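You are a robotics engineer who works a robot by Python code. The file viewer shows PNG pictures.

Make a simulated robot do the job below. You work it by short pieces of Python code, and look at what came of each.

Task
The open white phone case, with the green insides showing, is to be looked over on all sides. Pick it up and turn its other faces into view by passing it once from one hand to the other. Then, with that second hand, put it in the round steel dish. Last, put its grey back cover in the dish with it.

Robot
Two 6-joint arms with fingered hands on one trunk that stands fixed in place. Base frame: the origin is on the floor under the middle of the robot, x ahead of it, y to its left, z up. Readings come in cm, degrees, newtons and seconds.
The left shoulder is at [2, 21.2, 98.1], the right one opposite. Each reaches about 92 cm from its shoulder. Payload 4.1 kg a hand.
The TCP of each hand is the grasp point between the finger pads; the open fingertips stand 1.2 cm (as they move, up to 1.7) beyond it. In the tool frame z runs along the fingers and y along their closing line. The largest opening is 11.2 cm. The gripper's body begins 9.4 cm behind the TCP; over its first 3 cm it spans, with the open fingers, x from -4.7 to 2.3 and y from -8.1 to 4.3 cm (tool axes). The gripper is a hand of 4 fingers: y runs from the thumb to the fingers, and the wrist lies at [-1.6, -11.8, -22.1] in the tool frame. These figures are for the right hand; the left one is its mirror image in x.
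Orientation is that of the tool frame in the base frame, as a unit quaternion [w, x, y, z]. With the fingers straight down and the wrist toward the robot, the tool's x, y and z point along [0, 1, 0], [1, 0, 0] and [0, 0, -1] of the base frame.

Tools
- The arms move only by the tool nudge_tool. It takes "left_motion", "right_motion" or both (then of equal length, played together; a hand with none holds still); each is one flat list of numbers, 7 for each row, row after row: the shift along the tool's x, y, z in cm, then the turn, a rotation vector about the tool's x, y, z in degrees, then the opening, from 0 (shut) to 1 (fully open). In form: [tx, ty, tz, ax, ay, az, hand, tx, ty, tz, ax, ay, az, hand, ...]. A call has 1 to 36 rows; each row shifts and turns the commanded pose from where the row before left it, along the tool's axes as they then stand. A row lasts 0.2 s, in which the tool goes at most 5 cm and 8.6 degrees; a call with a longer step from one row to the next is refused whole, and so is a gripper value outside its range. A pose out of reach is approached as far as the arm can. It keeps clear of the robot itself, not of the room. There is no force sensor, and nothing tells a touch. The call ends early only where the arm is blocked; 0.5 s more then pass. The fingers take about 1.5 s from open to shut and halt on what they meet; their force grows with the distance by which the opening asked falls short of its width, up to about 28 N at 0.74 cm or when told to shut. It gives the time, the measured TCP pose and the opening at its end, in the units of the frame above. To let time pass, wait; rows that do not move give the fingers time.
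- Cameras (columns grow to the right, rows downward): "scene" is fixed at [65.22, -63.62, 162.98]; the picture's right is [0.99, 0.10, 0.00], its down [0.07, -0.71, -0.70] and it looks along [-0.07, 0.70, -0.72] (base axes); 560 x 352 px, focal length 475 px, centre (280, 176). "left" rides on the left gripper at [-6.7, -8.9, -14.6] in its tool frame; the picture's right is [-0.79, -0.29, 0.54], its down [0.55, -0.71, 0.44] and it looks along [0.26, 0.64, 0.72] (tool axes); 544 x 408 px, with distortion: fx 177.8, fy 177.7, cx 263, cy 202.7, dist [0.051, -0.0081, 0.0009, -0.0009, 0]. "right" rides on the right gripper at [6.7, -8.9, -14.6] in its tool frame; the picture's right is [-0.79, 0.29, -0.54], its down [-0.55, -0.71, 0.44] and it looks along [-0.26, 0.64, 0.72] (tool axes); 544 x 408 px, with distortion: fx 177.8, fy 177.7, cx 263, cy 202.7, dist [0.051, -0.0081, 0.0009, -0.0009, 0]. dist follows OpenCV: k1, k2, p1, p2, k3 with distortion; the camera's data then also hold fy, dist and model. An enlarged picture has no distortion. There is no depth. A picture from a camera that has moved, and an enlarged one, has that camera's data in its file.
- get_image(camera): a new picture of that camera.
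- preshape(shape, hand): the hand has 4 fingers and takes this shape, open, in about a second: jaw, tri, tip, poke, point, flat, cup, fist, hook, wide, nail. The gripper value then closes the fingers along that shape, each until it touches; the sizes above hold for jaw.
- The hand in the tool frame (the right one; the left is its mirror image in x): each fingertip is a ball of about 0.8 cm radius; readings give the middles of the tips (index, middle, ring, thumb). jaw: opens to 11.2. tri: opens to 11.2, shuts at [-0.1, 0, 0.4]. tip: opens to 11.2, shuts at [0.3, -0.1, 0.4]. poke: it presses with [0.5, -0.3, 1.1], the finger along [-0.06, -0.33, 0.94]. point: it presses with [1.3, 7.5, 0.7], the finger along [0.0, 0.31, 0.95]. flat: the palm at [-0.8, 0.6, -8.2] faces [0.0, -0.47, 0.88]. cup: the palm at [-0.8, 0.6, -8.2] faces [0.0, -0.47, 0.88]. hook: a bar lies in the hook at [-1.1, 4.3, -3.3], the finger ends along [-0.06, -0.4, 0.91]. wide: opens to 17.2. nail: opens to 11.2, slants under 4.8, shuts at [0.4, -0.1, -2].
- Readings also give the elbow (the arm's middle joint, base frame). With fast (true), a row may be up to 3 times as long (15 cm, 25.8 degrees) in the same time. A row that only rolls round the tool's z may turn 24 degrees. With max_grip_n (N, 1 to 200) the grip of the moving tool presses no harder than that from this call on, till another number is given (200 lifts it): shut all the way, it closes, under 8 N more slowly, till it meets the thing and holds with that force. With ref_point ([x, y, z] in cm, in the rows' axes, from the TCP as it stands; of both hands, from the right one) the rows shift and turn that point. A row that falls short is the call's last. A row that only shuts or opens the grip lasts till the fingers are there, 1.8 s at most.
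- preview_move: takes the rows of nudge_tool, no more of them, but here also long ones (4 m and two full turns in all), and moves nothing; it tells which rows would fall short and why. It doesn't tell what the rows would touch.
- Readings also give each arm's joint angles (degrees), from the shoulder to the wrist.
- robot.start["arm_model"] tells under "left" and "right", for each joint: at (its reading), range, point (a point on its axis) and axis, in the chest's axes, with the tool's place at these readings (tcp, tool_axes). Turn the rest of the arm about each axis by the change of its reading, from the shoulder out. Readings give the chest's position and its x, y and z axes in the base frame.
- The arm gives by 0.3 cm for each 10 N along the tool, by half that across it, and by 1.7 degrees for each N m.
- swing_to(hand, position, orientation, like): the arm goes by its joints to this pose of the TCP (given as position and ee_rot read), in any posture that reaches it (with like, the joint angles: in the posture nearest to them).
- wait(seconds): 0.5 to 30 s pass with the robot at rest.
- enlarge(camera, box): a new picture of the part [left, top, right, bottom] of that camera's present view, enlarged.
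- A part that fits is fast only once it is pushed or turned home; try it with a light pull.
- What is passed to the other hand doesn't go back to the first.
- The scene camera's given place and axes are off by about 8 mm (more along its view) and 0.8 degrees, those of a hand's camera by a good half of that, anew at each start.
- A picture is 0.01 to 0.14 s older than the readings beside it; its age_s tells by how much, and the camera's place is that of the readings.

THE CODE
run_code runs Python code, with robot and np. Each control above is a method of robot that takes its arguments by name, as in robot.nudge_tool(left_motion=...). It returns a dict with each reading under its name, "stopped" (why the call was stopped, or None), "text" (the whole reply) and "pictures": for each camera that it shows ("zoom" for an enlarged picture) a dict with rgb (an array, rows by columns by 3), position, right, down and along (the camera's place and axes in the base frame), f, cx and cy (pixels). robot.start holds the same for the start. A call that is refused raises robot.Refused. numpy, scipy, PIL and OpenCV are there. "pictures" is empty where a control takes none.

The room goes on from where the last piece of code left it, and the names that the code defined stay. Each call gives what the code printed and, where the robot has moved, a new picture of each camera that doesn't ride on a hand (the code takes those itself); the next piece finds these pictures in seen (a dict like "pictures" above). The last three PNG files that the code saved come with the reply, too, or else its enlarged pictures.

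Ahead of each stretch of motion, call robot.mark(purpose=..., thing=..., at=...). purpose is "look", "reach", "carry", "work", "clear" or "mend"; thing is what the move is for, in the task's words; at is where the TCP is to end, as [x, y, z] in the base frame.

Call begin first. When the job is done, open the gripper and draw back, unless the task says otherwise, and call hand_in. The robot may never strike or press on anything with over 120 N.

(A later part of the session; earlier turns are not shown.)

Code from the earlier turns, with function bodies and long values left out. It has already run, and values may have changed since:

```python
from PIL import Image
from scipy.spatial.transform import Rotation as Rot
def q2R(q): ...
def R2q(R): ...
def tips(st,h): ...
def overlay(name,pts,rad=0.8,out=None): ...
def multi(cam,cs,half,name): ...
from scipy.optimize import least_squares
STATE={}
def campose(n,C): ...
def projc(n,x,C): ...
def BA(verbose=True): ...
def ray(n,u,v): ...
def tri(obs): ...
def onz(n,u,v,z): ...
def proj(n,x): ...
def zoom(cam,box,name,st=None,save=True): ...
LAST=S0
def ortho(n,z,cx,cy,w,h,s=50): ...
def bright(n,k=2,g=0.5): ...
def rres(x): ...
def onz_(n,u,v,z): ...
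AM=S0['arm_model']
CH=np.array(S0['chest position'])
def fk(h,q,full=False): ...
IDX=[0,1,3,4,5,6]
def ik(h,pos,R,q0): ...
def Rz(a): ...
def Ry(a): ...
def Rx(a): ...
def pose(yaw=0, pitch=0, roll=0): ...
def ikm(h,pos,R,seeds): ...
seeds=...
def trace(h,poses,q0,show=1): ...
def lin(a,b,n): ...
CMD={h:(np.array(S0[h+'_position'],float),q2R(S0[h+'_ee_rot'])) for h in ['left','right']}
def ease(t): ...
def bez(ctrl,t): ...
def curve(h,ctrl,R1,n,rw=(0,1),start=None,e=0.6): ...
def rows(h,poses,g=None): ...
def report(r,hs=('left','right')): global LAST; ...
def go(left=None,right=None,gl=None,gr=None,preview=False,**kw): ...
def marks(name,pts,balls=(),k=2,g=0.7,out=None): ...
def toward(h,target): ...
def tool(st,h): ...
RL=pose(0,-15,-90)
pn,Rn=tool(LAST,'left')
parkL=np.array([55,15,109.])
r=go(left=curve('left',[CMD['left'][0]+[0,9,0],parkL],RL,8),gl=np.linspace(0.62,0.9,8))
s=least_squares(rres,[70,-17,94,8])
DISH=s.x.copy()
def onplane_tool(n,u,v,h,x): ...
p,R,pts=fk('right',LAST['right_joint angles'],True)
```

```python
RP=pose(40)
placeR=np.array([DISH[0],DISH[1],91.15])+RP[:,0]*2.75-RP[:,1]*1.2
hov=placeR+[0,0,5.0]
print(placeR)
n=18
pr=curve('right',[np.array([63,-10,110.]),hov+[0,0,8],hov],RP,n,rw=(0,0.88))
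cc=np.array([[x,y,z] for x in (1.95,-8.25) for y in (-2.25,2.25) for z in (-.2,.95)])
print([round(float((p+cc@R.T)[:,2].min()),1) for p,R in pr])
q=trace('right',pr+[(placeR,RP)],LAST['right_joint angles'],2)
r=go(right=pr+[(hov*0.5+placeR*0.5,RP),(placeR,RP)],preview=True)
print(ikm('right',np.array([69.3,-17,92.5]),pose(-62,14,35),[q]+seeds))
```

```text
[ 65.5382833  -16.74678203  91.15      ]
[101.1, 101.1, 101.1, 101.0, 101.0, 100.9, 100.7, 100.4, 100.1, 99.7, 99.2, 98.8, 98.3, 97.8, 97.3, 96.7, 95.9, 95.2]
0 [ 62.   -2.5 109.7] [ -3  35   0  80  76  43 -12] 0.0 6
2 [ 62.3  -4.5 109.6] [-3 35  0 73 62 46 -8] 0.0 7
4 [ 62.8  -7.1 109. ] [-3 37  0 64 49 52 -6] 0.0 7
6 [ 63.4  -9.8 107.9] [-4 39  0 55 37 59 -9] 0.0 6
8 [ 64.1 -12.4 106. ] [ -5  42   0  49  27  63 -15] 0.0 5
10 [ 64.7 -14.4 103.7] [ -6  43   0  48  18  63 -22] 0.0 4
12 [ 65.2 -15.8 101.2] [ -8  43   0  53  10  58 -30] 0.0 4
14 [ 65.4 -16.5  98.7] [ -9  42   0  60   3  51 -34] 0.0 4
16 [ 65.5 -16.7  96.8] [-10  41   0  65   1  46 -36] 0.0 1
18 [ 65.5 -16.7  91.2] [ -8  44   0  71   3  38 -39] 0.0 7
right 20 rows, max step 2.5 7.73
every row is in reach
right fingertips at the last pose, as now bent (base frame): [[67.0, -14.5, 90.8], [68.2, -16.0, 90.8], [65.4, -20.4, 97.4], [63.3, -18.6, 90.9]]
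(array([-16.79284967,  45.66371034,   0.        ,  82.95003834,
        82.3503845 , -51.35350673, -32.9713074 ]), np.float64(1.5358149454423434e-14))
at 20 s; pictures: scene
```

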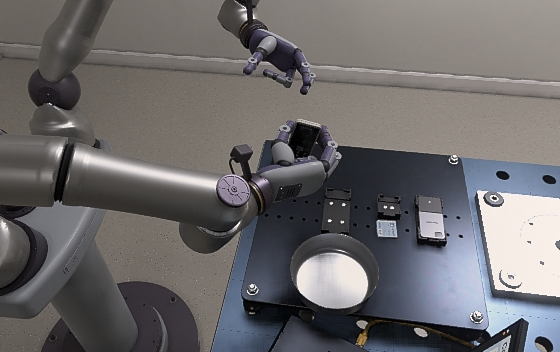

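```python
COV=np.array([86.44,-2.92,91.32]);Rc=Rz(-2.1)
TH=np.array([0,-2.7,0.27]);MI=np.array([-1.12,2.62,0.38])
def lineinfo(R):
    u=R@(MI-TH);u/=np.linalg.norm(u);return np.degrees(np.arcsin(u[2])),np.degrees(np.arctan2(u[1],u[0]))+2.1
def margin(R,p,sd):
    "how much farther out along x the pose can still be reached"
    rg=np.array(AM['right']['range'])[IDX]
    def f(x):
        q=np.zeros(7);q[IDX]=x[:6];pp,Rt=fk('right',q)
        return np.concatenate([pp-(p+[x[6],0,0]),np.degrees(Rot.from_matrix(R.T@Rt).as_rotvec()),[0.03*(x[6]-15)]])
    s=least_squares(f,np.append(np.array(sd,float)[IDX],0),bounds=(np.append(rg[:,0],-20),np.append(rg[:,1],20)))
    return round(s.x[6],2),s.x[:6].round().astype(int)
sA=[-8,78,0,30,-60,-10,80];sB=[-8,78,0,30,100,15,-90]
for roll in [35,42,50]:
  for pit,yaw in [(12,-12),(16,-8),(16,-14),(12,-18),(20,-10)]:
    R=pose(yaw,pit,roll);p=COV+Rc@[0,-0.6,0]-R@((TH+MI)/2)
    print(roll,pit,yaw,'line tilt/skew',np.round(lineinfo(R),1),p.round(1),margin(R,p,sA),margin(R,p,sB))
```

```text
35 12 -12 line tilt/skew [  4.1 -19. ] [86.4 -3.2 91.9] (np.float64(-4.02), array([-10,  63,  62, -78,   2,  97])) (np.float64(-15.45), array([  -5,   47,   81,  148,    4, -132]))
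35 16 -8 line tilt/skew [  8.1 -15. ] [86.3 -3.2 91.9] (np.float64(-0.97), array([  -2,   77,   25, -160,  -23,  172])) (np.float64(-13.65), array([-14,  50,  77,  36,  -4, -18]))
35 16 -14 line tilt/skew [  8.1 -21. ] [86.4 -3.2 91.9] (np.float64(-0.01), array([-14,  80,  18, -17,  24,  36])) (np.float64(-9.69), array([  -4,   55,   70,  157,    3, -142]))
35 12 -18 line tilt/skew [  4.1 -25. ] [86.4 -3.2 91.9] (np.float64(-0.48), array([-15,  80,  20, -25,  27,  47])) (np.float64(-5.2), array([  -5,   63,   50,  164,  -11, -145]))
35 20 -10 line tilt/skew [ 12.  -17.1] [86.3 -3.2 91.9] (np.float64(0.07), array([  -6,   72,   46, -107,   -4,  119])) (np.float64(-10.01), array([-13,  54,  68,  45,  -4, -29]))
42 12 -12 line tilt/skew [  3.1 -17.9] [86.4 -3.3 91.9] (np.float64(-0.92), array([  -1,   77,   28, -152,  -22,  172])) (np.float64(-1.2), array([-12,  81,  12,   3,  31,  22]))
42 16 -8 line tilt/skew [  7.1 -14. ] [86.3 -3.3 91.9] (np.float64(-0.41), array([  -1,   80,   24, -142,  -24,  159])) (np.float64(-1.18), array([-10,  81,  10,  12,  31,   9]))
42 16 -14 line tilt/skew [  7.1 -20. ] [86.3 -3.3 91.9] (np.float64(0.55), array([  -2,   80,   22, -153,  -20,  172])) (np.float64(-7.71), array([-13,  58,  65,  21,  -3,   3]))
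42 12 -18 line tilt/skew [  3.1 -23.9] [86.4 -3.3 91.9] (np.float64(-0.94), array([ -8,  69,  53, -89,   0, 114])) (np.float64(-11.67), array([  -5,   52,   73,  137,    4, -114]))
42 20 -10 line tilt/skew [ 11.  -16.1] [86.3 -3.3 91.9] (np.float64(1.03), array([  -2,   80,   28, -129,  -16,  145])) (np.float64(0.11), array([-11,  83,  10,  12,  26,   9]))
50 12 -12 line tilt/skew [  2.1 -16.6] [86.3 -3.4 92. ] (np.float64(-0.13), array([   0,   80,   25, -132,  -24,  158])) (np.float64(-1.11), array([-9, 82,  8, 19, 32, 12]))
50 16 -8 line tilt/skew [  6.1 -12.7] [86.3 -3.4 91.9] (np.float64(-0.2), array([   0,   81,   26, -121,  -25,  143])) (np.float64(-1.42), array([-7, 83,  7, 28, 34,  0]))
50 16 -14 line tilt/skew [  6.1 -18.7] [86.3 -3.4 91.9] (np.float64(1.24), array([  -1,   81,   28, -119,  -17,  144])) (np.float64(0.1), array([-9, 83,  8, 18, 27, 10]))
50 12 -18 line tilt/skew [  2.1 -22.6] [86.4 -3.4 92. ] (np.float64(1.05), array([  -1,   80,   26, -137,  -17,  165])) (np.float64(0.32), array([-11,  83,  11,   7,  25,  25]))
50 20 -10 line tilt/skew [ 10.  -14.7] [86.3 -3.4 91.9] (np.float64(1.11), array([  -1,   82,   27, -109,  -21,  130])) (np.float64(-0.24), array([-8, 84,  6, 29, 29, -3]))
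at 20 s; pictures: none, as the robot has not moved
```

```python
def rodr(a,t):
    K=np.array([[0,-a[2],a[1]],[a[2],0,-a[0]],[-a[1],a[0],0]]);return np.eye(3)+np.sin(t)*K+(1-np.cos(t))*K@K
_m=AM['right'];_P=np.array(_m['point'])[IDX];_A=np.array(_m['axis'])[IDX];_A/=np.linalg.norm(_A,axis=1)[:,None];_at=np.array(_m['at'])[IDX]
_rg=np.array(_m['range'])[IDX];_tcp=np.array(_m['tcp']);_Rt=np.array(_m['tool_axes']).T
U,_,Vt=np.linalg.svd(_Rt);_Rt=U@Vt
def fkj(x):
    R=np.eye(3);t=np.zeros(3);ps=[];ax=[]
    for i in range(6):
        ps.append(R@_P[i]+t+CH);ax.append(R@_A[i]);Ri=rodr(_A[i],np.radians(x[i]-_at[i]));t=t+R@(_P[i]-Ri@_P[i]);R=R@Ri
    p=R@_tcp+t+CH;ps=np.array(ps);ax=np.array(ax)
    J=np.vstack([np.cross(ax,p-ps).T,ax.T*20]);return p,R@_Rt,J,ps,ax
def ik2(p,R,x,it=60):
    x=np.array(x,float)
    for k in range(it):
        pp,Rt,J,_,_=fkj(x);E=R@Rt.T;w=np.array([E[2,1]-E[1,2],E[0,2]-E[2,0],E[1,0]-E[0,1]])/2
        s=np.linalg.norm(w);w=w*(np.arctan2(s,(np.trace(E)-1)/2)/s if s>1e-9 else 1)
        e=np.concatenate([p-pp,w*20]);n=np.linalg.norm(e)
        if n<2e-3: break
        d=np.degrees(np.linalg.solve(J.T@J+(0.01+0.3*n)*np.eye(6),J.T@e));d*=min(1,15/np.abs(d).max())
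        x=np.clip(x+d,_rg[:,0],_rg[:,1])
    return x,n,np.linalg.svd(J)[1][-1]
def allsol(p,R):
    out=[]
    for q4 in [10,30,55]:
        for q5 in range(-150,151,50):
            for q6 in [-25,25]:
                x,n,sv=ik2(p,R,[-8,90-q4/2.5,q4,q5,q6,np.clip(20-q5,-170,170)])
                if n<0.01 and not any(np.abs(x-o[0]).max()<3 for o in out): out.append((x,sv))
    return [(o[0].round().astype(int).tolist(),round(float(o[1]),2)) for o in out]
for roll,pit,yaw in [(50,16,-14),(50,14,-14),(50,16,-11),(45,16,-14),(45,18,-12),(50,18,-10),(50,18,-16),(40,20,-14)]:
    R=pose(yaw,pit,roll);p=COV+Rc@[0,-0.6,0]-R@((TH+MI)/2)
    for off in [0,0.7]:
        print((roll,pit,yaw),np.round(lineinfo(R),1),off,allsol(p-off*R[:,1],R))
```

```text
(50, 16, -14) [  6.1 -18.7] 0 [([-9, 86, 3, 16, 30, 13], 1.08), ([-9, 81, 14, 21, 24, 8], 1.04), ([-6, 73, 48, -74, -12, 99], 1.21)]
(50, 16, -14) [  6.1 -18.7] 0.7 [([-9, 76, 24, 26, 19, 2], 2.55), ([-7, 71, 52, -63, -12, 88], 1.5)]
(50, 14, -14) [  4.1 -18.6] 0 [([-4, 73, 46, -90, -12, 115], 0.87)]
(50, 14, -14) [  4.1 -18.6] 0.7 [([-9, 78, 21, 21, 22, 8], 2.11), ([-6, 71, 51, -75, -11, 101], 1.2)]
(50, 16, -11) [  6.1 -15.7] 0 [([1, 88, 10, -137, -29, 161], 1.76), ([-3, 75, 42, -96, -17, 119], 0.91)]
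(50, 16, -11) [  6.1 -15.7] 0.7 [([-8, 84, 5, 23, 31, 6], 0.46), ([-8, 82, 10, 24, 29, 4], 0.44), ([-4, 72, 49, -82, -15, 105], 1.3)]
(45, 16, -14) [  6.7 -19.5] 0 [([-11, 86, 4, 6, 30, 19], 1.35), ([-11, 79, 18, 8, 22, 17], 1.31), ([-6, 72, 48, -81, -7, 103], 0.7)]
(45, 16, -14) [  6.7 -19.5] 0.7 [([-11, 75, 28, 10, 16, 15], 2.97), ([-8, 70, 51, -64, -6, 87], 0.99)]
(45, 18, -12) [  8.6 -17.5] 0 [([-10, 85, 4, 11, 29, 12], 1.04), ([-10, 80, 15, 14, 23, 9], 1.01), ([-6, 72, 48, -78, -9, 98], 0.95)]
(45, 18, -12) [  8.6 -17.5] 0.7 [([-10, 76, 26, 19, 18, 5], 2.76), ([-8, 71, 51, -64, -9, 85], 1.23)]
(50, 18, -10) [  8.  -14.7] 0 [([1, 89, 8, -134, -30, 157], 2.03), ([-3, 75, 44, -88, -17, 110], 1.14)]
(50, 18, -10) [  8.  -14.7] 0.7 [([-8, 81, 12, 30, 27, -3], 0.97), ([-4, 73, 49, -77, -17, 99], 1.52)]
(50, 18, -16) [  8.  -20.7] 0 [([-10, 76, 25, 26, 15, 2], 2.44), ([-8, 72, 50, -50, -10, 75], 1.6)]
(50, 18, -16) [  8.  -20.7] 0.7 [([-10, 74, 30, 31, 12, -4], 2.29), ([-9, 70, 52, -42, -10, 68], 1.82)]
(40, 20, -14) [ 11.3 -20.4] 0 [([-12, 73, 38, -15, 6, 35], 0.45), ([-12, 72, 43, -29, 2, 49], 0.35)]
(40, 20, -14) [ 11.3 -20.4] 0.7 []
at 20 s; pictures: none, as the robot has not moved
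```

```python
zoom('left',[280,205,365,300],'l8');marks('l8',[],list(tips(LAST,'right')))
zoom('scene',[235,10,325,105],'s8l');marks('s8l',[],list(tips(LAST,'left')))
zoom('right',[150,290,240,380],'r8l');marks('r8l',[],list(tips(LAST,'left')))
```

```text
at 20 s; pictures: l8.png, s8l.png, r8l.png
```

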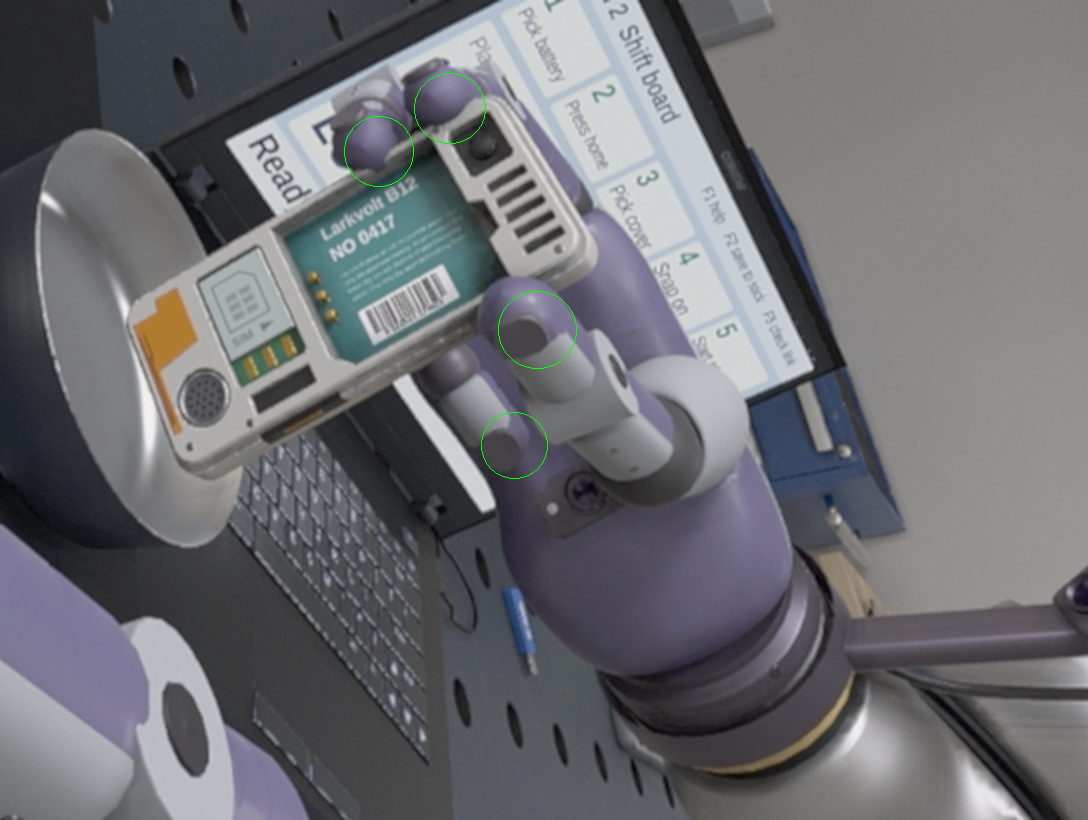

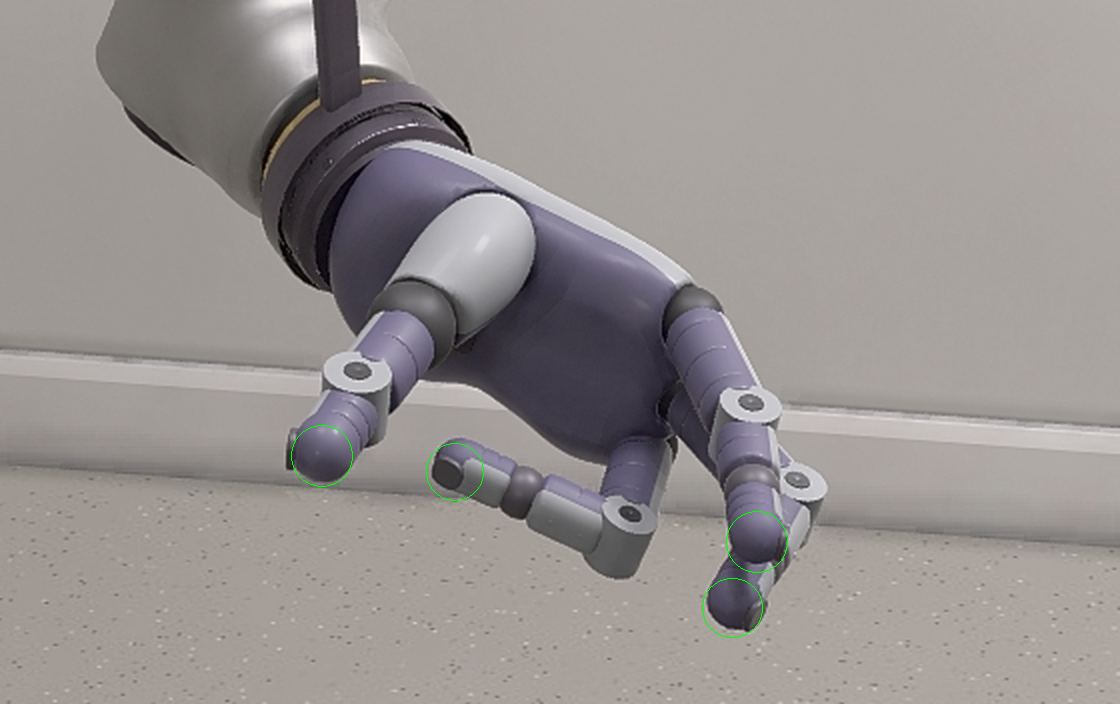

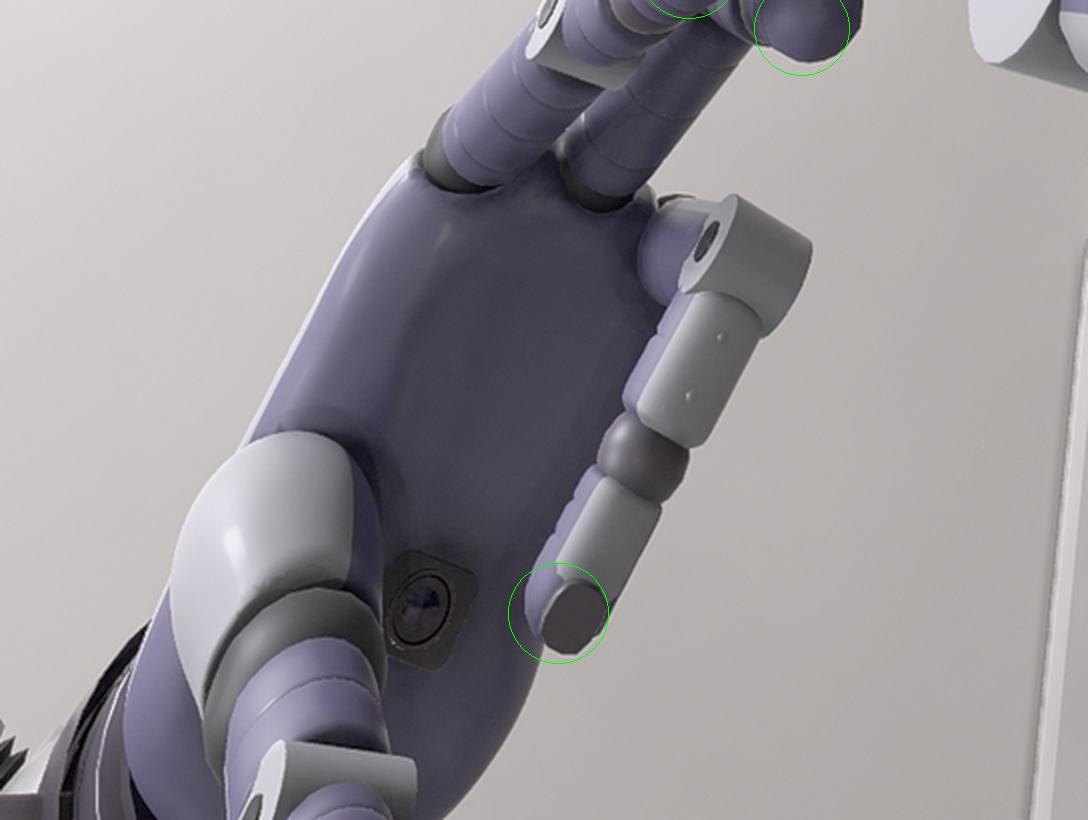

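```python
pn,Rn=tool(LAST,'left')
for k,a,b in [('PIP disc',(630,514),(707,240)),('DIP',(521,490),(644,456)),('tip',(458,464),(562,605))]:
    x,e=tri([('s8l',a[0]/2,a[1]/2),('r8l',b[0]/2,b[1]/2)]);print(k,(Rn.T@(x-pn)).round(2),e)
print(LAST['left_fingertips'])
print('batt holder',[tri(o) for o in [[('s_cover',118,125),('r_cover',188,277)],[('s_cover',120,57),('r_cover',35,193)]]])
print([onz('s2_case',u/2,v/2,91.3) for u,v in [(878,301),(1070,320),(1074,472),(867,455)]])
print('cover holder',[tri(o) for o in [[('s_cover',204,46),('r_cover',64,118)],[('s_cover',214,283),('r_cover',433,363)],[('s_cover',371,295),('r_cover',510,276)],[('s_cover',345,60),('r_cover',165,40)]]])
print('cover side',onz('r_cover',222,211,91.55), 'lower edge', [onz('r_cover',220,220,z) for z in (91.3,91.2,91.1)])
print('cover corners',[onz('s_cover',u,v,91.55) for u,v in [(220,134),(346,147),(278,55),(290,280)]])
```

```text
PIP disc [ 2.57  2.99 -4.53] [0.18, 0.18]
DIP [ 3.37 -0.1  -5.42] [0.16, 0.16]
tip [ 2.98 -2.16 -5.23] [0.03, 0.03]
[[-1.12, 5.79, 0.45], [1.06, 5.78, 0.54], [2.71, -2.22, -4.43], [0.07, -5.86, 0.37]]
batt holder [(array([80.34, -2.52, 92.42]), [0.03, 0.03]), (array([80.86,  1.68, 91.53]), [0.03, 0.03])]
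[array([76.67,  2.1 , 91.3 ]), array([80.99,  1.95, 91.3 ]), array([80.78, -2.56, 91.3 ]), array([76.28, -2.53, 91.3 ])]
cover holder [(array([84.03,  2.59, 91.48]), [0.02, 0.02]), (array([83.47, -8.4 , 91.5 ]), [0.14, 0.14]), (array([88.7 , -8.51, 91.52]), [0.03, 0.03]), (array([89.18,  2.39, 91.48]), [0.01, 0.01])]
cover side [84.22 -1.74 91.55] lower edge [array([84.15, -1.77, 91.3 ]), array([84.26, -1.74, 91.2 ]), array([84.37, -1.71, 91.1 ])]
cover corners [array([84.2 , -1.79, 91.55]), array([88.66, -1.96, 91.55]), array([86.7 ,  2.32, 91.55]), array([85.99, -8.2 , 91.55])]
at 20 s; pictures: none, as the robot has not moved
```

```python
COV=np.array([86.39,-2.94,91.37]);BZ=89.77
def box(c,h): return (np.array(c,float),np.array(h,float))
OB={'cover':box([0,0,91.375],[2.23,5.13,.175]),'plate':box([0,0,89.92],[2.6,5.5,.15]),
    'endA':box([0,4.23,90.5],[2.6,1.28,.7]),'endB':box([0,-4.23,90.5],[2.6,1.28,.7]),
    'bh':box([-7.85,2.35,90.6],[2.25,2.3,.85]),'batt':box([-7.9,-2.6,90.05],[2.1,2.3,.3]),'board':box([0,0,88.77],[50,50,1])}
for sx in (-1,1):
    for sy in (-1,1):
        OB['w%d%d'%(sx,sy)]=box([sx*2.47,sy*4.23,91],[.13,1.28,.5]);OB['e%d%d'%(sx,sy)]=box([sx*1.85,sy*5.38,91],[.75,.13,.5])
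def chain(pts,rs,n=5):
    o=[]
    for (a,ra),(b,rb) in zip(zip(pts[:-1],rs[:-1]),zip(pts[1:],rs[1:])):
        for t in np.linspace(0,1,n): o.append(list(np.array(a)*(1-t)+np.array(b)*t)+[ra*(1-t)+rb*t])
    return np.array(o)
def handmodel(yt,yf,yi=None):
    dt=yt+2.77;df=yf-2.62;di=(yf if yi is None else yi)-2.62
    return {'thumb':chain([(0,yt,.3),(0,-3.9+.55*dt,-2.1),(0,-4.6+.15*dt,-5.05),(0,-3.3,-8)],[.75,.9,1.15,1.8]),
     'middle':chain([(-1.12,yf,.4),(-1.12,3.8+.8*df,-1.2),(-1.12,5.5+.5*df,-3.8),(-1.1,3.4,-8.5)],[.75,.75,.9,1.0]),
     'index':chain([(.75+.17*di,2.62+di,.42),(.85+.15*di,3.15+.8*di,-1.2),(.9+.1*di,4.1+.5*di,-3.8),(.9,3.4,-8.3)],[.75,.75,.9,1.0]),
     'ring':chain([(-2.75,-2.2,-4.5),(-3,-.2,-4.3),(-3.2,2.7,-3.9),(-3.3,2.8,-8.5)],[.75,.72,.95,1.0]),
     'palm':chain([(-3.0,2,-10),(-2.8,-5,-13),(-1.6,-8.5,-17.5),(-1.6,-11.8,-22.1),(-1.6,-15,-26)],[1.7,2.2,4.2,4.6,4.6])}
def clear(p,R,hm,skip=()):
    out={}
    for k,a in hm.items():
        X=(p+a[:,:3]@R.T-[COV[0],COV[1],0])@Rc;best=(9,'')
        for nme,(c,h) in OB.items():
            if (k,nme) in skip: continue
            d=np.abs(X-c)-h;d=np.linalg.norm(np.maximum(d,0),axis=1)+np.minimum(d.max(1),0)-a[:,3]
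            if d.min()<best[0]: best=(round(float(d.min()),2),nme)
        out[k]=best
    return out
def cand(roll,pit,yaw,off=0.6,s=0,zf=91.3,show=True):
    R=pose(yaw,pit,roll);th=np.array([0,-2.75+off,.27]);mi=np.array([-1.12,2.62+off,.38])
    p=COV+Rc@[0,s,0]-R@((th+mi)/2);p[2]=zf-(R@mi)[2]
    if show:
        w=lambda v:((p+R@v-[COV[0],COV[1],0])@Rc).round(2)
        print((roll,pit,yaw,off,s),'line',np.round(lineinfo(R),1),'TCP',p.round(2),'th',w(th),'mi',w(mi))
        print('    shut',clear(p,R,handmodel(th[1],mi[1],0.8),[('thumb','cover'),('middle','cover')]))
        print('    open',clear(p,R,handmodel(-mi[1]-.65,mi[1]+.65)))
        print('    ',allsol(p,R))
    return p,R
for a in [(45,13,-15),(45,14,-13),(48,14,-13),(42,13,-16),(50,14,-12)]:
    cand(*a,0.6,0);cand(*a,0.6,-0.5)
```

```text
(45, 13, -15, 0.6, 0) line [  3.7 -20.5] TCP [85.79 -2.61 91.61] th [-2.57  0.95 90.94] mi [ 2.57 -0.95 91.3 ]
    shut {'thumb': (0.1, 'plate'), 'middle': (0.47, 'plate'), 'index': (-0.5, 'cover'), 'ring': (0.19, 'cover'), 'palm': (4.63, 'e-1-1')}
    open {'thumb': (-0.41, 'bh'), 'middle': (0.21, 'cover'), 'index': (0.88, 'cover'), 'ring': (0.19, 'cover'), 'palm': (4.63, 'e-1-1')}
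     [([-12, 78, 23, 3, 21, 24], 1.73), ([-6, 71, 49, -96, -6, 120], 0.39)]
(45, 13, -15, 0.6, -0.5) line [  3.7 -20.5] TCP [85.78 -3.11 91.61] th [-2.57  0.45 90.94] mi [ 2.57 -1.45 91.3 ]
    shut {'thumb': (0.1, 'plate'), 'middle': (0.26, 'w1-1'), 'index': (-0.5, 'cover'), 'ring': (0.19, 'cover'), 'palm': (4.9, 'e-1-1')}
    open {'thumb': (-0.34, 'bh'), 'middle': (0.21, 'cover'), 'index': (0.88, 'cover'), 'ring': (0.19, 'cover'), 'palm': (4.9, 'e-1-1')}
     [([-12, 77, 23, 4, 20, 23], 1.89), ([-6, 71, 50, -94, -6, 118], 0.43)]
(45, 14, -13, 0.6, 0) line [  4.7 -18.5] TCP [85.77 -2.63 91.55] th [-2.59  0.86 90.84] mi [ 2.59 -0.86 91.3 ]
    shut {'thumb': (0.0, 'plate'), 'middle': (0.47, 'plate'), 'index': (-0.54, 'cover'), 'ring': (0.12, 'cover'), 'palm': (4.61, 'e-1-1')}
    open {'thumb': (-0.48, 'bh'), 'middle': (0.24, 'cover'), 'index': (0.85, 'cover'), 'ring': (0.12, 'cover'), 'palm': (4.61, 'e-1-1')}
     [([-11, 84, 6, 7, 30, 20], 0.88), ([-11, 80, 16, 8, 25, 18], 0.84), ([-5, 72, 47, -99, -9, 121], 0.51)]
(45, 14, -13, 0.6, -0.5) line [  4.7 -18.5] TCP [85.76 -3.13 91.55] th [-2.59  0.36 90.84] mi [ 2.59 -1.36 91.3 ]
    shut {'thumb': (0.0, 'plate'), 'middle': (0.36, 'w1-1'), 'index': (-0.54, 'cover'), 'ring': (0.12, 'cover'), 'palm': (4.89, 'e-1-1')}
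    open {'thumb': (-0.26, 'bh'), 'middle': (0.24, 'cover'), 'index': (0.85, 'cover'), 'ring': (0.12, 'cover'), 'palm': (4.89, 'e-1-1')}
     [([-11, 85, 4, 7, 32, 19], 1.18), ([-11, 79, 17, 9, 24, 17], 1.15), ([-5, 72, 48, -98, -9, 120], 0.55)]
(48, 14, -13, 0.6, 0) line [  4.3 -18. ] TCP [85.76 -2.66 91.58] th [-2.6   0.84 90.88] mi [ 2.6  -0.84 91.3 ]
    shut {'thumb': (0.04, 'plate'), 'middle': (0.47, 'plate'), 'index': (-0.49, 'cover'), 'ring': (-0.12, 'cover'), 'palm': (4.41, 'e-1-1')}
    open {'thumb': (-0.48, 'bh'), 'middle': (0.25, 'cover'), 'index': (0.9, 'cover'), 'ring': (-0.12, 'cover'), 'palm': (4.41, 'e-1-1')}
     [([-10, 85, 5, 13, 31, 16], 0.92), ([-10, 81, 14, 15, 26, 13], 0.91), ([-5, 72, 48, -87, -11, 111], 0.87)]
(48, 14, -13, 0.6, -0.5) line [  4.3 -18. ] TCP [85.75 -3.16 91.58] th [-2.6   0.34 90.88] mi [ 2.6  -1.34 91.3 ]
    shut {'thumb': (0.04, 'plate'), 'middle': (0.32, 'w1-1'), 'index': (-0.49, 'cover'), 'ring': (-0.12, 'cover'), 'palm': (4.72, 'e-1-1')}
    open {'thumb': (-0.2, 'bh'), 'middle': (0.25, 'cover'), 'index': (0.9, 'cover'), 'ring': (-0.12, 'cover'), 'palm': (4.72, 'e-1-1')}
     [([-10, 86, 3, 13, 32, 16], 1.2), ([-10, 80, 16, 16, 25, 12], 1.16), ([-5, 72, 49, -87, -11, 111], 0.91)]
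(42, 13, -16, 0.6, 0) line [  4.1 -21.9] TCP [85.81 -2.57 91.58] th [-2.54  1.02 90.9 ] mi [ 2.54 -1.02 91.3 ]
    shut {'thumb': (0.06, 'plate'), 'middle': (0.47, 'plate'), 'index': (-0.56, 'cover'), 'ring': (0.42, 'cover'), 'palm': (4.83, 'e-1-1')}
    open {'thumb': (-0.39, 'bh'), 'middle': (0.18, 'cover'), 'index': (0.83, 'cover'), 'ring': (0.42, 'cover'), 'palm': (4.83, 'e-1-1')}
     [([-13, 76, 28, -10, 18, 35], 1.45)]
(42, 13, -16, 0.6, -0.5) line [  4.1 -21.9] TCP [85.79 -3.07 91.58] th [-2.54  0.52 90.9 ] mi [ 2.54 -1.52 91.3 ]
    shut {'thumb': (0.06, 'plate'), 'middle': (0.23, 'w1-1'), 'index': (-0.56, 'cover'), 'ring': (0.42, 'cover'), 'palm': (5.07, 'e-1-1')}
    open {'thumb': (-0.38, 'bh'), 'middle': (0.18, 'cover'), 'index': (0.83, 'cover'), 'ring': (0.42, 'cover'), 'palm': (5.07, 'e-1-1')}
     [([-13, 76, 29, -9, 17, 34], 1.56), ([-3, 74, 38, -150, -12, 171], 0.61)]
(50, 14, -12, 0.6, 0) line [  4.1 -16.6] TCP [85.75 -2.69 91.59] th [-2.62  0.78 90.9 ] mi [ 2.62 -0.78 91.3 ]
    shut {'thumb': (0.06, 'plate'), 'middle': (0.47, 'plate'), 'index': (-0.45, 'cover'), 'ring': (-0.31, 'cover'), 'palm': (4.3, 'e-1-1')}
    open {'thumb': (-0.44, 'bh'), 'middle': (0.27, 'cover'), 'index': (0.93, 'cover'), 'ring': (-0.31, 'cover'), 'palm': (4.3, 'e-1-1')}
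     [([0, 90, 4, -144, -32, 171], 2.46), ([-4, 73, 47, -90, -14, 115], 1.01)]
(50, 14, -12, 0.6, -0.5) line [  4.1 -16.6] TCP [85.74 -3.19 91.59] th [-2.62  0.28 90.9 ] mi [ 2.62 -1.28 91.3 ]
    shut {'thumb': (0.06, 'plate'), 'middle': (0.34, 'w1-1'), 'index': (-0.45, 'cover'), 'ring': (-0.29, 'cover'), 'palm': (4.44, 'board')}
    open {'thumb': (-0.08, 'bh'), 'middle': (0.27, 'cover'), 'index': (0.93, 'cover'), 'ring': (-0.29, 'cover'), 'palm': (4.44, 'board')}
     [([1, 90, 4, -144, -32, 171], 2.55), ([-4, 73, 47, -90, -14, 114], 1.04)]
at 20 s; pictures: none, as the robot has not moved
```

```python
def trace2(poses,x,show=2):
    x=np.array(x,float);mx=0;ms=9;me=0
    for i,(p,R) in enumerate(poses):
        xn,e,sv=ik2(p,R,x,200);d=np.abs(xn-x).max();x=xn
        if i>0: mx=max(mx,d)
        ms=min(ms,sv);me=max(me,e)
        if show and i%show==0: print('   ',i,np.round(p,1),x.round().astype(int),round(e,2),round(sv,2),round(d))
    print('  end',x.round().astype(int),'max step',round(mx),'min sv',round(ms,2),'max err',round(me,2));return x
def handmodel(yt,yf,yi=None):
    dt=yt+2.77;df=yf-2.62;di=(yf if yi is None else yi)-2.62;xi=np.interp(2.62+di,[.8,2.6,4.1,6.3],[.7,.78,1.0,1.2])
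    return {'thumb':chain([(0,yt,.3),(0,-3.9+.55*dt,-2.1),(0,-4.6+.15*dt,-5.05),(0,-3.3,-8)],[.75,.9,1.15,1.8]),
     'middle':chain([(-1.12,yf,.4),(-1.12,3.8+.8*df,-1.2),(-1.12,5.5+.5*df,-3.8),(-1.1,3.4,-8.5)],[.75,.75,.9,1.0]),
     'index':chain([(xi,2.62+di,.42),(xi+.05,3.15+.8*di,-1.2),(xi+.1,4.1+.5*di,-3.8),(.9,3.4,-8.3)],[.75,.75,.9,1.0]),
     'ring':chain([(-2.75,-2.2,-4.5),(-3,-.2,-4.3),(-3.2,2.7,-3.9),(-3.3,2.8,-8.5)],[.75,.72,.95,1.0]),
     'palm':chain([(-3.0,2,-10),(-2.8,-5,-13),(-1.6,-8.5,-17.5),(-1.6,-11.8,-22.1),(-1.6,-15,-26)],[1.7,2.2,4.2,4.6,4.6])}
for a in [(47,14,-16),(47,14,-14),(48,14,-15),(46,14,-17)]:
    cand(*a,0.2,-0.5,91.38)
p,R=cand(47,14,-16,0.2,-0.5,91.38,False)
for x0 in ([-11,80,16,8,25,18],[-5,72,48,-87,-11,111]):
  for yw in (-62,-40,-16):
    print(x0,yw);pe=np.array([69.3,-17,97.]);Re=pose(yw,14,36)
    ps=lin((p,R),(p+[-.3,0,2],R),4);ps+=curve('right',[p+[-3,0,9],pe+[0,0,4],pe],Re,14,start=ps[-1],rw=(0.1,1));ps+=lin((pe,Re),(pe-[0,0,5],Re),3)
    trace2([(p,R)]+ps,x0,0)
```

```text
(47, 14, -16, 0.2, -0.5) line [  4.4 -21.1] TCP [86.14 -3.22 91.74] th [-2.55  0.48 90.95] mi [ 2.55 -1.48 91.38]
    shut {'thumb': (0.11, 'plate'), 'middle': (0.25, 'w1-1'), 'index': (-0.14, 'cover'), 'ring': (0.1, 'cover'), 'palm': (4.91, 'e-1-1')}
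    open {'thumb': (0.19, 'board'), 'middle': (0.19, 'cover'), 'index': (0.93, 'cover'), 'ring': (0.1, 'cover'), 'palm': (4.91, 'e-1-1')}
     [([-11, 77, 24, 8, 18, 20], 2.18), ([-7, 71, 49, -73, -6, 99], 0.8)]
(47, 14, -14, 0.2, -0.5) line [  4.4 -19.1] TCP [86.13 -3.23 91.74] th [-2.58  0.39 90.95] mi [ 2.58 -1.39 91.38]
    shut {'thumb': (0.11, 'plate'), 'middle': (0.34, 'w1-1'), 'index': (-0.14, 'cover'), 'ring': (0.09, 'cover'), 'palm': (4.95, 'e-1-1')}
    open {'thumb': (0.19, 'board'), 'middle': (0.23, 'cover'), 'index': (0.92, 'cover'), 'ring': (0.09, 'cover'), 'palm': (4.95, 'e-1-1')}
     [([-5, 72, 47, -93, -10, 116], 0.66)]
(48, 14, -15, 0.2, -0.5) line [  4.3 -20. ] TCP [86.13 -3.24 91.75] th [-2.57  0.43 90.96] mi [ 2.57 -1.43 91.38]
    shut {'thumb': (0.12, 'plate'), 'middle': (0.29, 'w1-1'), 'index': (-0.12, 'cover'), 'ring': (0.01, 'cover'), 'palm': (4.87, 'e-1-1')}
    open {'thumb': (0.2, 'board'), 'middle': (0.21, 'cover'), 'index': (0.94, 'cover'), 'ring': (0.01, 'cover'), 'palm': (4.87, 'e-1-1')}
     [([-10, 79, 19, 12, 22, 16], 1.53), ([-6, 72, 49, -80, -9, 105], 0.85)]
(46, 14, -17, 0.2, -0.5) line [  4.5 -22.3] TCP [86.15 -3.21 91.74] th [-2.53  0.54 90.94] mi [ 2.53 -1.54 91.38]
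    shut {'thumb': (0.1, 'plate'), 'middle': (0.21, 'w1-1'), 'index': (-0.17, 'cover'), 'ring': (0.19, 'cover'), 'palm': (4.95, 'e-1-1')}
    open {'thumb': (0.17, 'board'), 'middle': (0.17, 'cover'), 'index': (0.92, 'cover'), 'ring': (0.19, 'cover'), 'palm': (4.95, 'e-1-1')}
     [([-12, 76, 28, 1, 15, 27], 2.11), ([-9, 71, 49, -64, -3, 91], 0.73)]
[-11, 80, 16, 8, 25, 18] -62
  end [ -12   44  109 -121   56  172] max step 118 min sv 0.27 max err 3.36
[-11, 80, 16, 8, 25, 18] -40
  end [-10  40  92  62 -29 -28] max step 188 min sv 0.17 max err 2.56
[-11, 80, 16, 8, 25, 18] -16
  end [  3  39  84  94   7 -80] max step 27 min sv 0.0 max err 0.42
[-5, 72, 48, -87, -11, 111] -62
  end [ -12   44  109 -121   56  172] max step 133 min sv 0.16 max err 3.36
[-5, 72, 48, -87, -11, 111] -40
  end [-10  40  92  62 -29 -28] max step 188 min sv 0.17 max err 2.56
[-5, 72, 48, -87, -11, 111] -16
  end [  3  39  84  94   7 -80] max step 27 min sv 0.0 max err 0.42
at 20 s; pictures: none, as the robot has not moved
```

```python
pG,RG=cand(47,14,-16,0.2,-0.5,91.38,False)
def Rplace(dl,tau): return Rz(dl)@Rc@Rx(-tau)@Rc.T@RG
def sols(p,R):
    out=[]
    for q5 in range(-150,151,60):
        for q6 in [-35,35]:
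            x,n,sv=ik2(p,R,[-8,45,80,q5,q6,np.clip(-q5,-170,170)])
            if n<0.01 and not any(np.abs(x-o[0]).max()<3 for o in out): out.append((x,sv))
    return [(o[0].round().astype(int).tolist(),round(float(o[1]),1)) for o in out]
for tau in (13,25):
    for dl in (-50,-35,-20,0,15,30,45):
        print(tau,dl,sols(np.array([68.5,-17,92.5]),Rplace(dl,tau)))
for yw in (60,75,90):
    print('case',yw,sols(np.array([66,-18.5,91.2]),pose(yw)))
```

```text
13 -50 [([-18, 46, 85, 81, -55, -32], 6.4)]
13 -35 [([-14, 41, 92, 68, -41, -30], 4.7)]
13 -20 [([-10, 38, 95, 52, -26, -24], 3.0)]
13 0 [([-4, 37, 101, -6, -17, 19], 2.9), ([5, 38, 86, 101, 9, -93], 1.0)]
13 15 [([5, 39, 102, -63, -23, 61], 3.2), ([4, 41, 77, 61, 23, -59], 3.5)]
13 30 [([12, 45, 88, -105, -36, 90], 3.8), ([6, 47, 62, 50, 43, -54], 5.8)]
13 45 [([15, 55, 63, -127, -57, 105], 4.3), ([8, 58, 39, 44, 66, -51], 4.5)]
25 -50 [([-17, 46, 103, -105, 61, 156], 6.9), ([-19, 48, 76, 91, -59, -53], 6.8)]
25 -35 [([-10, 41, 110, -123, 49, 158], 6.3), ([-15, 43, 84, 83, -44, -54], 5.3)]
25 -20 [([-3, 37, 110, -144, 35, 161], 5.3), ([-11, 39, 88, 75, -28, -57], 3.3)]
25 0 [([-1, 37, 85, 92, -2, -91], 0.3), ([6, 37, 93, 153, 8, -156], 0.8)]
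25 15 [([-1, 37, 101, -43, -14, 36], 2.4), ([-1, 39, 81, 49, 13, -56], 2.3)]
25 30 [([9, 41, 93, -99, -27, 76], 3.0), ([3, 44, 69, 45, 33, -59], 5.1)]
25 45 [([13, 49, 74, -126, -46, 93], 4.3), ([5, 51, 51, 41, 55, -61], 5.6)]
case 60 [([8, 50, 58, -162, -57, 101], 4.7), ([-3, 51, 50, 13, 61, -64], 5.0)]
case 75 [([9, 59, 39, -162, -76, 91], 2.9), ([-2, 61, 27, 16, 82, -75], 2.4)]
case 90 []
at 20 s; pictures: none, as the robot has not moved
```

```python
x0=np.array(LAST['right_joint angles'])[IDX]
for psi in (-45,):
    RP=pose(psi)
    placeR=np.array([DISH[0],DISH[1],91.15])+RP[:,0]*2.85+RP[:,1]*1.2
    hov=placeR+[0,0,5.0];print(placeR)
    pr=curve('right',[np.array([66,-10,110.]),hov+[0,0,8],hov],RP,18,rw=(0,0.9))
    print([round(float((p+cc@R.T)[:,2].min()),1) for p,R in pr],rows('right',pr)[1:])
    x=trace2(pr+[(placeR,RP),(placeR+[0,0,5],RP)],x0,3)
    ps=curve('right',[hov+[2,2,7],pG+[-5,-2,9],pG+[-.5,0,3]],RG,14,start=(hov,RP));ps+=lin(ps[-1],(pG,RG),4)
    x=trace2(ps,x,1)
    pe=np.array([67.3,-17,97.]);Re=Rplace(38,14)
    ps=lin((pG,RG),(pG+[-.3,0,2],RG),4);ps+=curve('right',[pG+[-3,0,9],pe+[0,0,4],pe],Re,14,start=ps[-1],rw=(0.1,1));ps+=lin((pe,Re),(pe-[0,0,5],Re),3)
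    x=trace2(ps,x,1)
```

```text
[ 71.08898502 -16.91533293  91.15      ]
[101.1, 101.1, 101.0, 101.0, 100.9, 100.7, 100.5, 100.3, 100.0, 99.6, 99.1, 98.7, 98.2, 97.6, 97.1, 96.6, 95.9, 95.2] (np.float64(1.7833595216776077), np.float64(6.938292427360569))
    0 [ 62.2  -2.5 109.7] [-4 34 81 76 39 -9] 0.0 5.18 7
    3 [ 64.   -5.7 109.4] [-9 31 77 42 32 20] 0.0 5.07 13
    6 [ 66.4  -9.9 107.9] [-14  32  74   1  34  53] 0.0 5.21 13
    9 [ 68.8 -13.6 104.9] [-17  38  68 -28  46  71] 0.0 4.55 8
    12 [ 70.4 -15.9 101.2] [-19  47  61 -46  58  79] 0.0 4.2 5
    15 [ 71.  -16.8  97.7] [-20  55  55 -57  68  82] 0.0 3.85 3
    18 [ 71.1 -16.9  91.2] [-18  56  66 -62  61  92] 0.0 4.51 8
  end [-20  56  58 -58  66  84] max step 14 min sv 3.85 max err 0.0
    0 [ 71.3 -16.7  96.9] [-19  54  60 -58  63  85] 0.0 4.18 3
    1 [ 71.8 -16.2  97.8] [-19  52  62 -58  59  85] 0.0 4.22 4
    2 [ 72.4 -15.5  98.8] [-19  50  64 -58  55  85] 0.0 4.16 4
    3 [ 73.4 -14.5  99.6] [-19  50  64 -57  51  85] 0.0 3.98 4
    4 [ 74.5 -13.2 100.2] [-19  49  64 -57  46  84] 0.0 3.71 5
    5 [ 75.9 -11.7 100.4] [-18  50  64 -56  41  84] 0.0 3.35 5
    6 [ 77.4 -10.1 100.3] [-18  51  63 -55  35  84] 0.0 2.9 6
    7 [79.  -8.5 99.9] [-17  53  61 -55  29  83] 0.0 2.38 6
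    8 [80.6 -7.  99.2] [-16  56  59 -54  23  82] 0.0 1.81 6
    9 [82.  -5.7 98.3] [-15  59  57 -52  17  80] 0.0 1.24 6
    10 [83.3 -4.7 97.3] [-14  62  53 -45  13  73] 0.0 0.79 7
    11 [84.3 -3.9 96.3] [-14  66  45 -26  13  54] 0.0 0.97 19
    12 [85.1 -3.5 95.4] [-13  70  35  -7  15  35] 0.0 1.87 19
    13 [85.6 -3.2 94.7] [-12  73  28   5  18  23] 0.0 2.54 12
    14 [85.8 -3.2 94. ] [-12  74  27   6  18  23] 0.0 2.5 1
    15 [85.9 -3.2 93.2] [-12  75  26   6  18  22] 0.0 2.44 1
    16 [86.  -3.2 92.5] [-11  76  25   7  18  21] 0.0 2.34 1
    17 [86.1 -3.2 91.7] [-11  77  24   8  18  20] 0.0 2.18 1
  end [-11  77  24   8  18  20] max step 19 min sv 0.79 max err 0.0
    0 [86.1 -3.2 92.2] [-11  76  24   7  18  21] 0.0 2.27 1
    1 [86.  -3.2 92.7] [-11  76  25   7  18  21] 0.0 2.34 1
    2 [85.9 -3.2 93.2] [-12  75  26   6  18  22] 0.0 2.39 1
    3 [85.8 -3.2 93.7] [-12  74  26   6  18  22] 0.0 2.43 1
    4 [85.5 -3.3 94.5] [-12  72  30   6  17  23] 0.0 2.71 4
    5 [84.8 -3.5 95.5] [-12  70  33   9  17  19] 0.0 3.11 4
    6 [83.7 -4.1 96.5] [-11  67  35  15  19  11] 0.0 3.61 8
    7 [82.2 -5.1 97.6] [-10  63  39  22  21   2] 0.0 3.77 9
    8 [80.2 -6.5 98.5] [-9 59 44 29 23 -8] 0.0 3.96 10
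    9 [78.  -8.2 99.1] [ -7  54  49  36  26 -18] 0.0 4.22 9
    10 [ 75.6 -10.1  99.5] [ -4  50  53  40  30 -26] 0.0 4.58 8
    11 [ 73.2 -12.   99.6] [ -2  47  56  44  34 -33] 0.0 4.99 7
    12 [ 71.2 -13.7  99.4] [  1  45  59  45  38 -38] 0.0 5.4 5
    13 [ 69.5 -15.1  99.1] [  2  44  60  46  42 -42] 0.0 5.76 4
    14 [ 68.4 -16.1  98.6] [  4  44  59  46  46 -45] 0.0 6.0 4
    15 [ 67.7 -16.7  98. ] [  5  44  58  46  50 -48] 0.0 6.09 3
    16 [ 67.4 -16.9  97.4] [  5  46  56  45  52 -49] 0.0 6.06 3
    17 [ 67.3 -17.   97. ] [  5  47  54  44  55 -49] 0.0 5.94 2
    18 [ 67.3 -17.   95.3] [  6  48  55  45  54 -52] 0.0 6.01 2
    19 [ 67.3 -17.   93.7] [  7  49  56  46  53 -54] 0.0 6.06 2
    20 [ 67.3 -17.   92. ] [  7  50  57  48  52 -56] 0.0 6.07 2
  end [  7  50  57  48  52 -56] max step 10 min sv 2.27 max err 0.0
at 20 s; pictures: none, as the robot has not moved
```

```python
robot.mark(purpose='carry',thing='open white phone case',at=[float(x) for x in placeR])
pr=curve('right',[np.array([66,-10,110.]),hov+[0,0,8],hov],RP,17,rw=(0,0.9))
r=go(right=pr,preview=True)
if 'every row is in reach' in r['text']:
    r=go(right=pr)
    pn,Rn=tool(LAST,'right');pp=list(pn+cc@Rn.T)
    ring=[np.array([DISH[0]+DISH[3]*np.cos(a),DISH[1]+DISH[3]*np.sin(a),DISH[2]]) for a in np.linspace(0,2*np.pi,24,endpoint=False)]
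    zoom('scene',[275,205,405,320],'s9');marks('s9',pp+ring,list(tips(LAST,'right')))
    zoom('right',[170,150,380,330],'r9');marks('r9',pp+ring,list(tips(LAST,'right')))
    u,v=proj('l8',pn);print(u,v)
    Image.fromarray(robot.get_image(camera='left')['pictures']['left']['rgb']).save('left.png')
```

```text
right 17 rows, max step 1.89 7.35
every row is in reach
right fingertips at the last pose, as now bent (base frame): [[73.4, -18.2, 95.8], [72.1, -19.6, 95.8], [67.4, -17.2, 102.4], [69.1, -15.0, 95.9]]
right 17 rows, max step 1.89 7.35
t 24.0 stopped None
right [71.21, -17.01, 96.04] err [ 0.12 -0.09 -0.11] [ 0.1 -0.2  0.2] w 3.71 tri tips [[0.82, 2.42, 0.48], [-1.14, 2.62, 0.38], [-2.7, -2.42, -6.22], [-0.02, -2.77, 0.26]] q [-19.5, 55.2, 0.0, 58.8, -58.3, 65.9, 85.0]
97.35706144468065 114.31503139596427
at 24 s; pictures: scene, s9.png, r9.png, left.png
```

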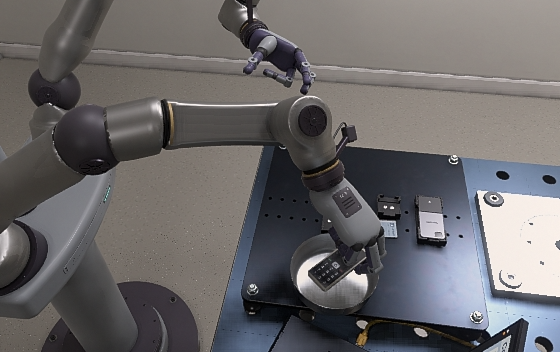

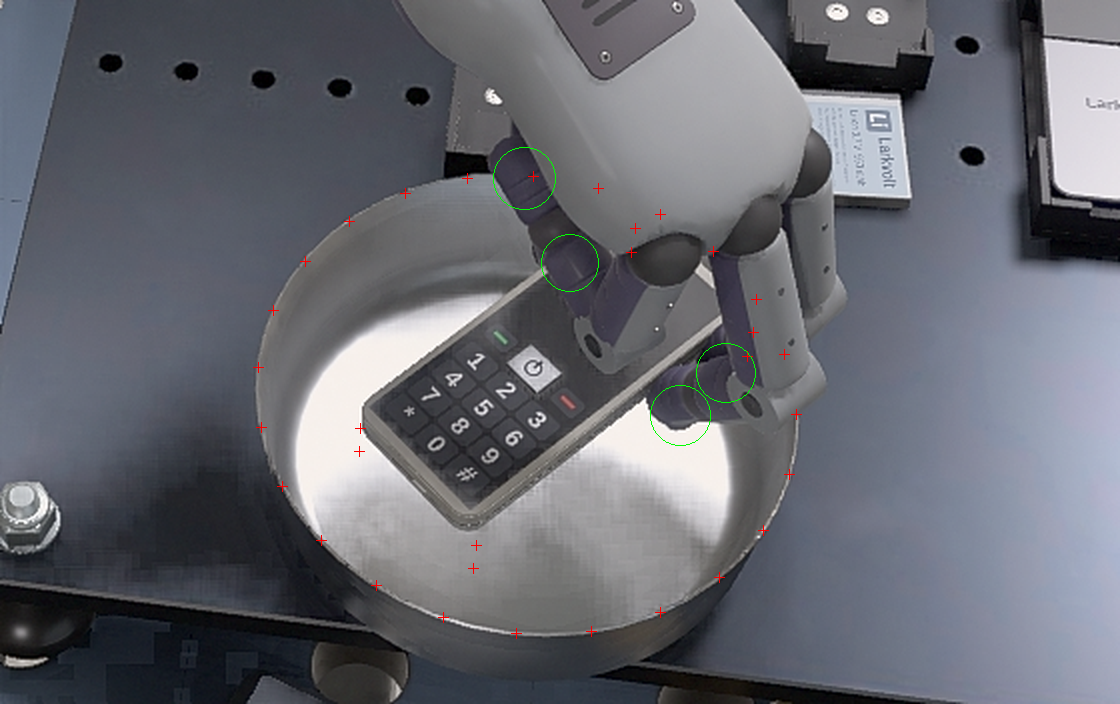

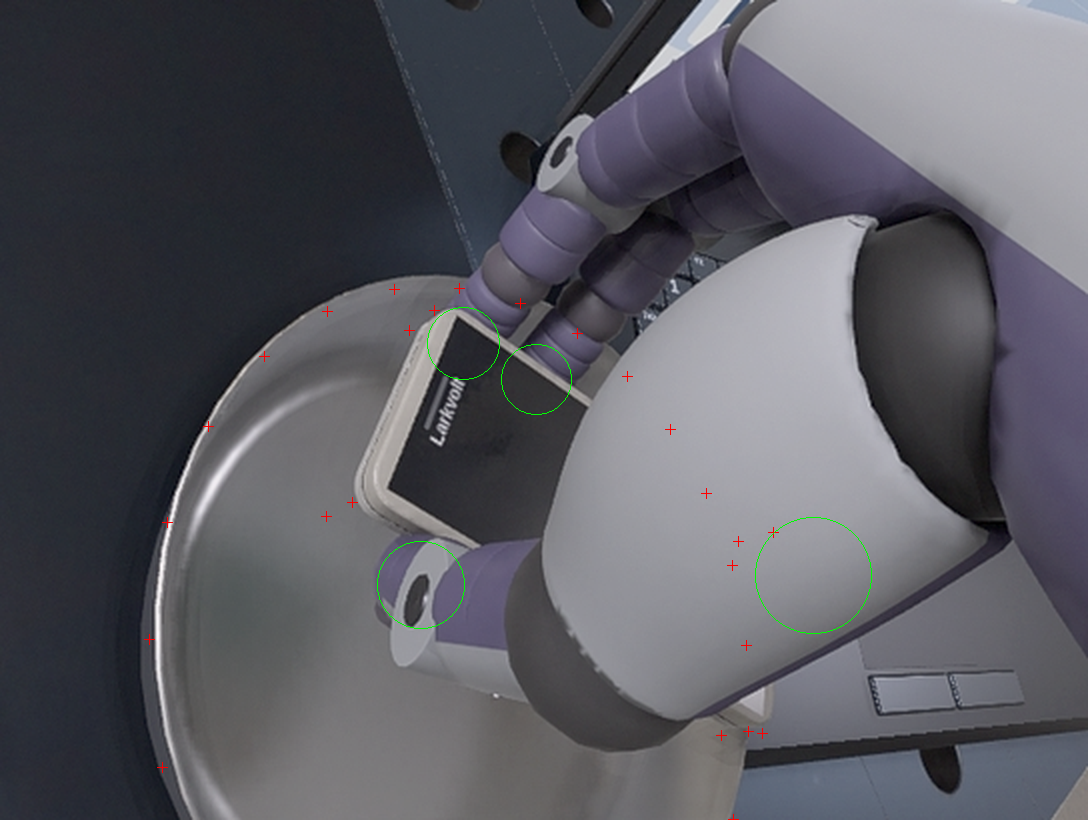

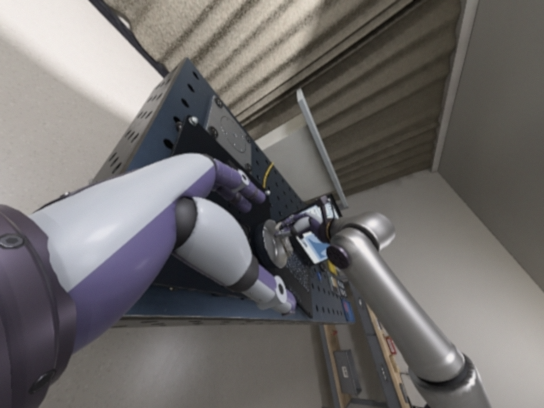

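```python
zoom('left',[250,205,320,275],'l9');marks('l9',pp+ring,list(tips(LAST,'right')))
zoom('scene',[302,232,385,295],'s9b');marks('s9b',pp,list(tips(LAST,'right')))
zoom('right',[215,205,345,325],'r9b');marks('r9b',pp,list(tips(LAST,'right')))
```

```text
at 24 s; pictures: l9.png, s9b.png, r9b.png
```

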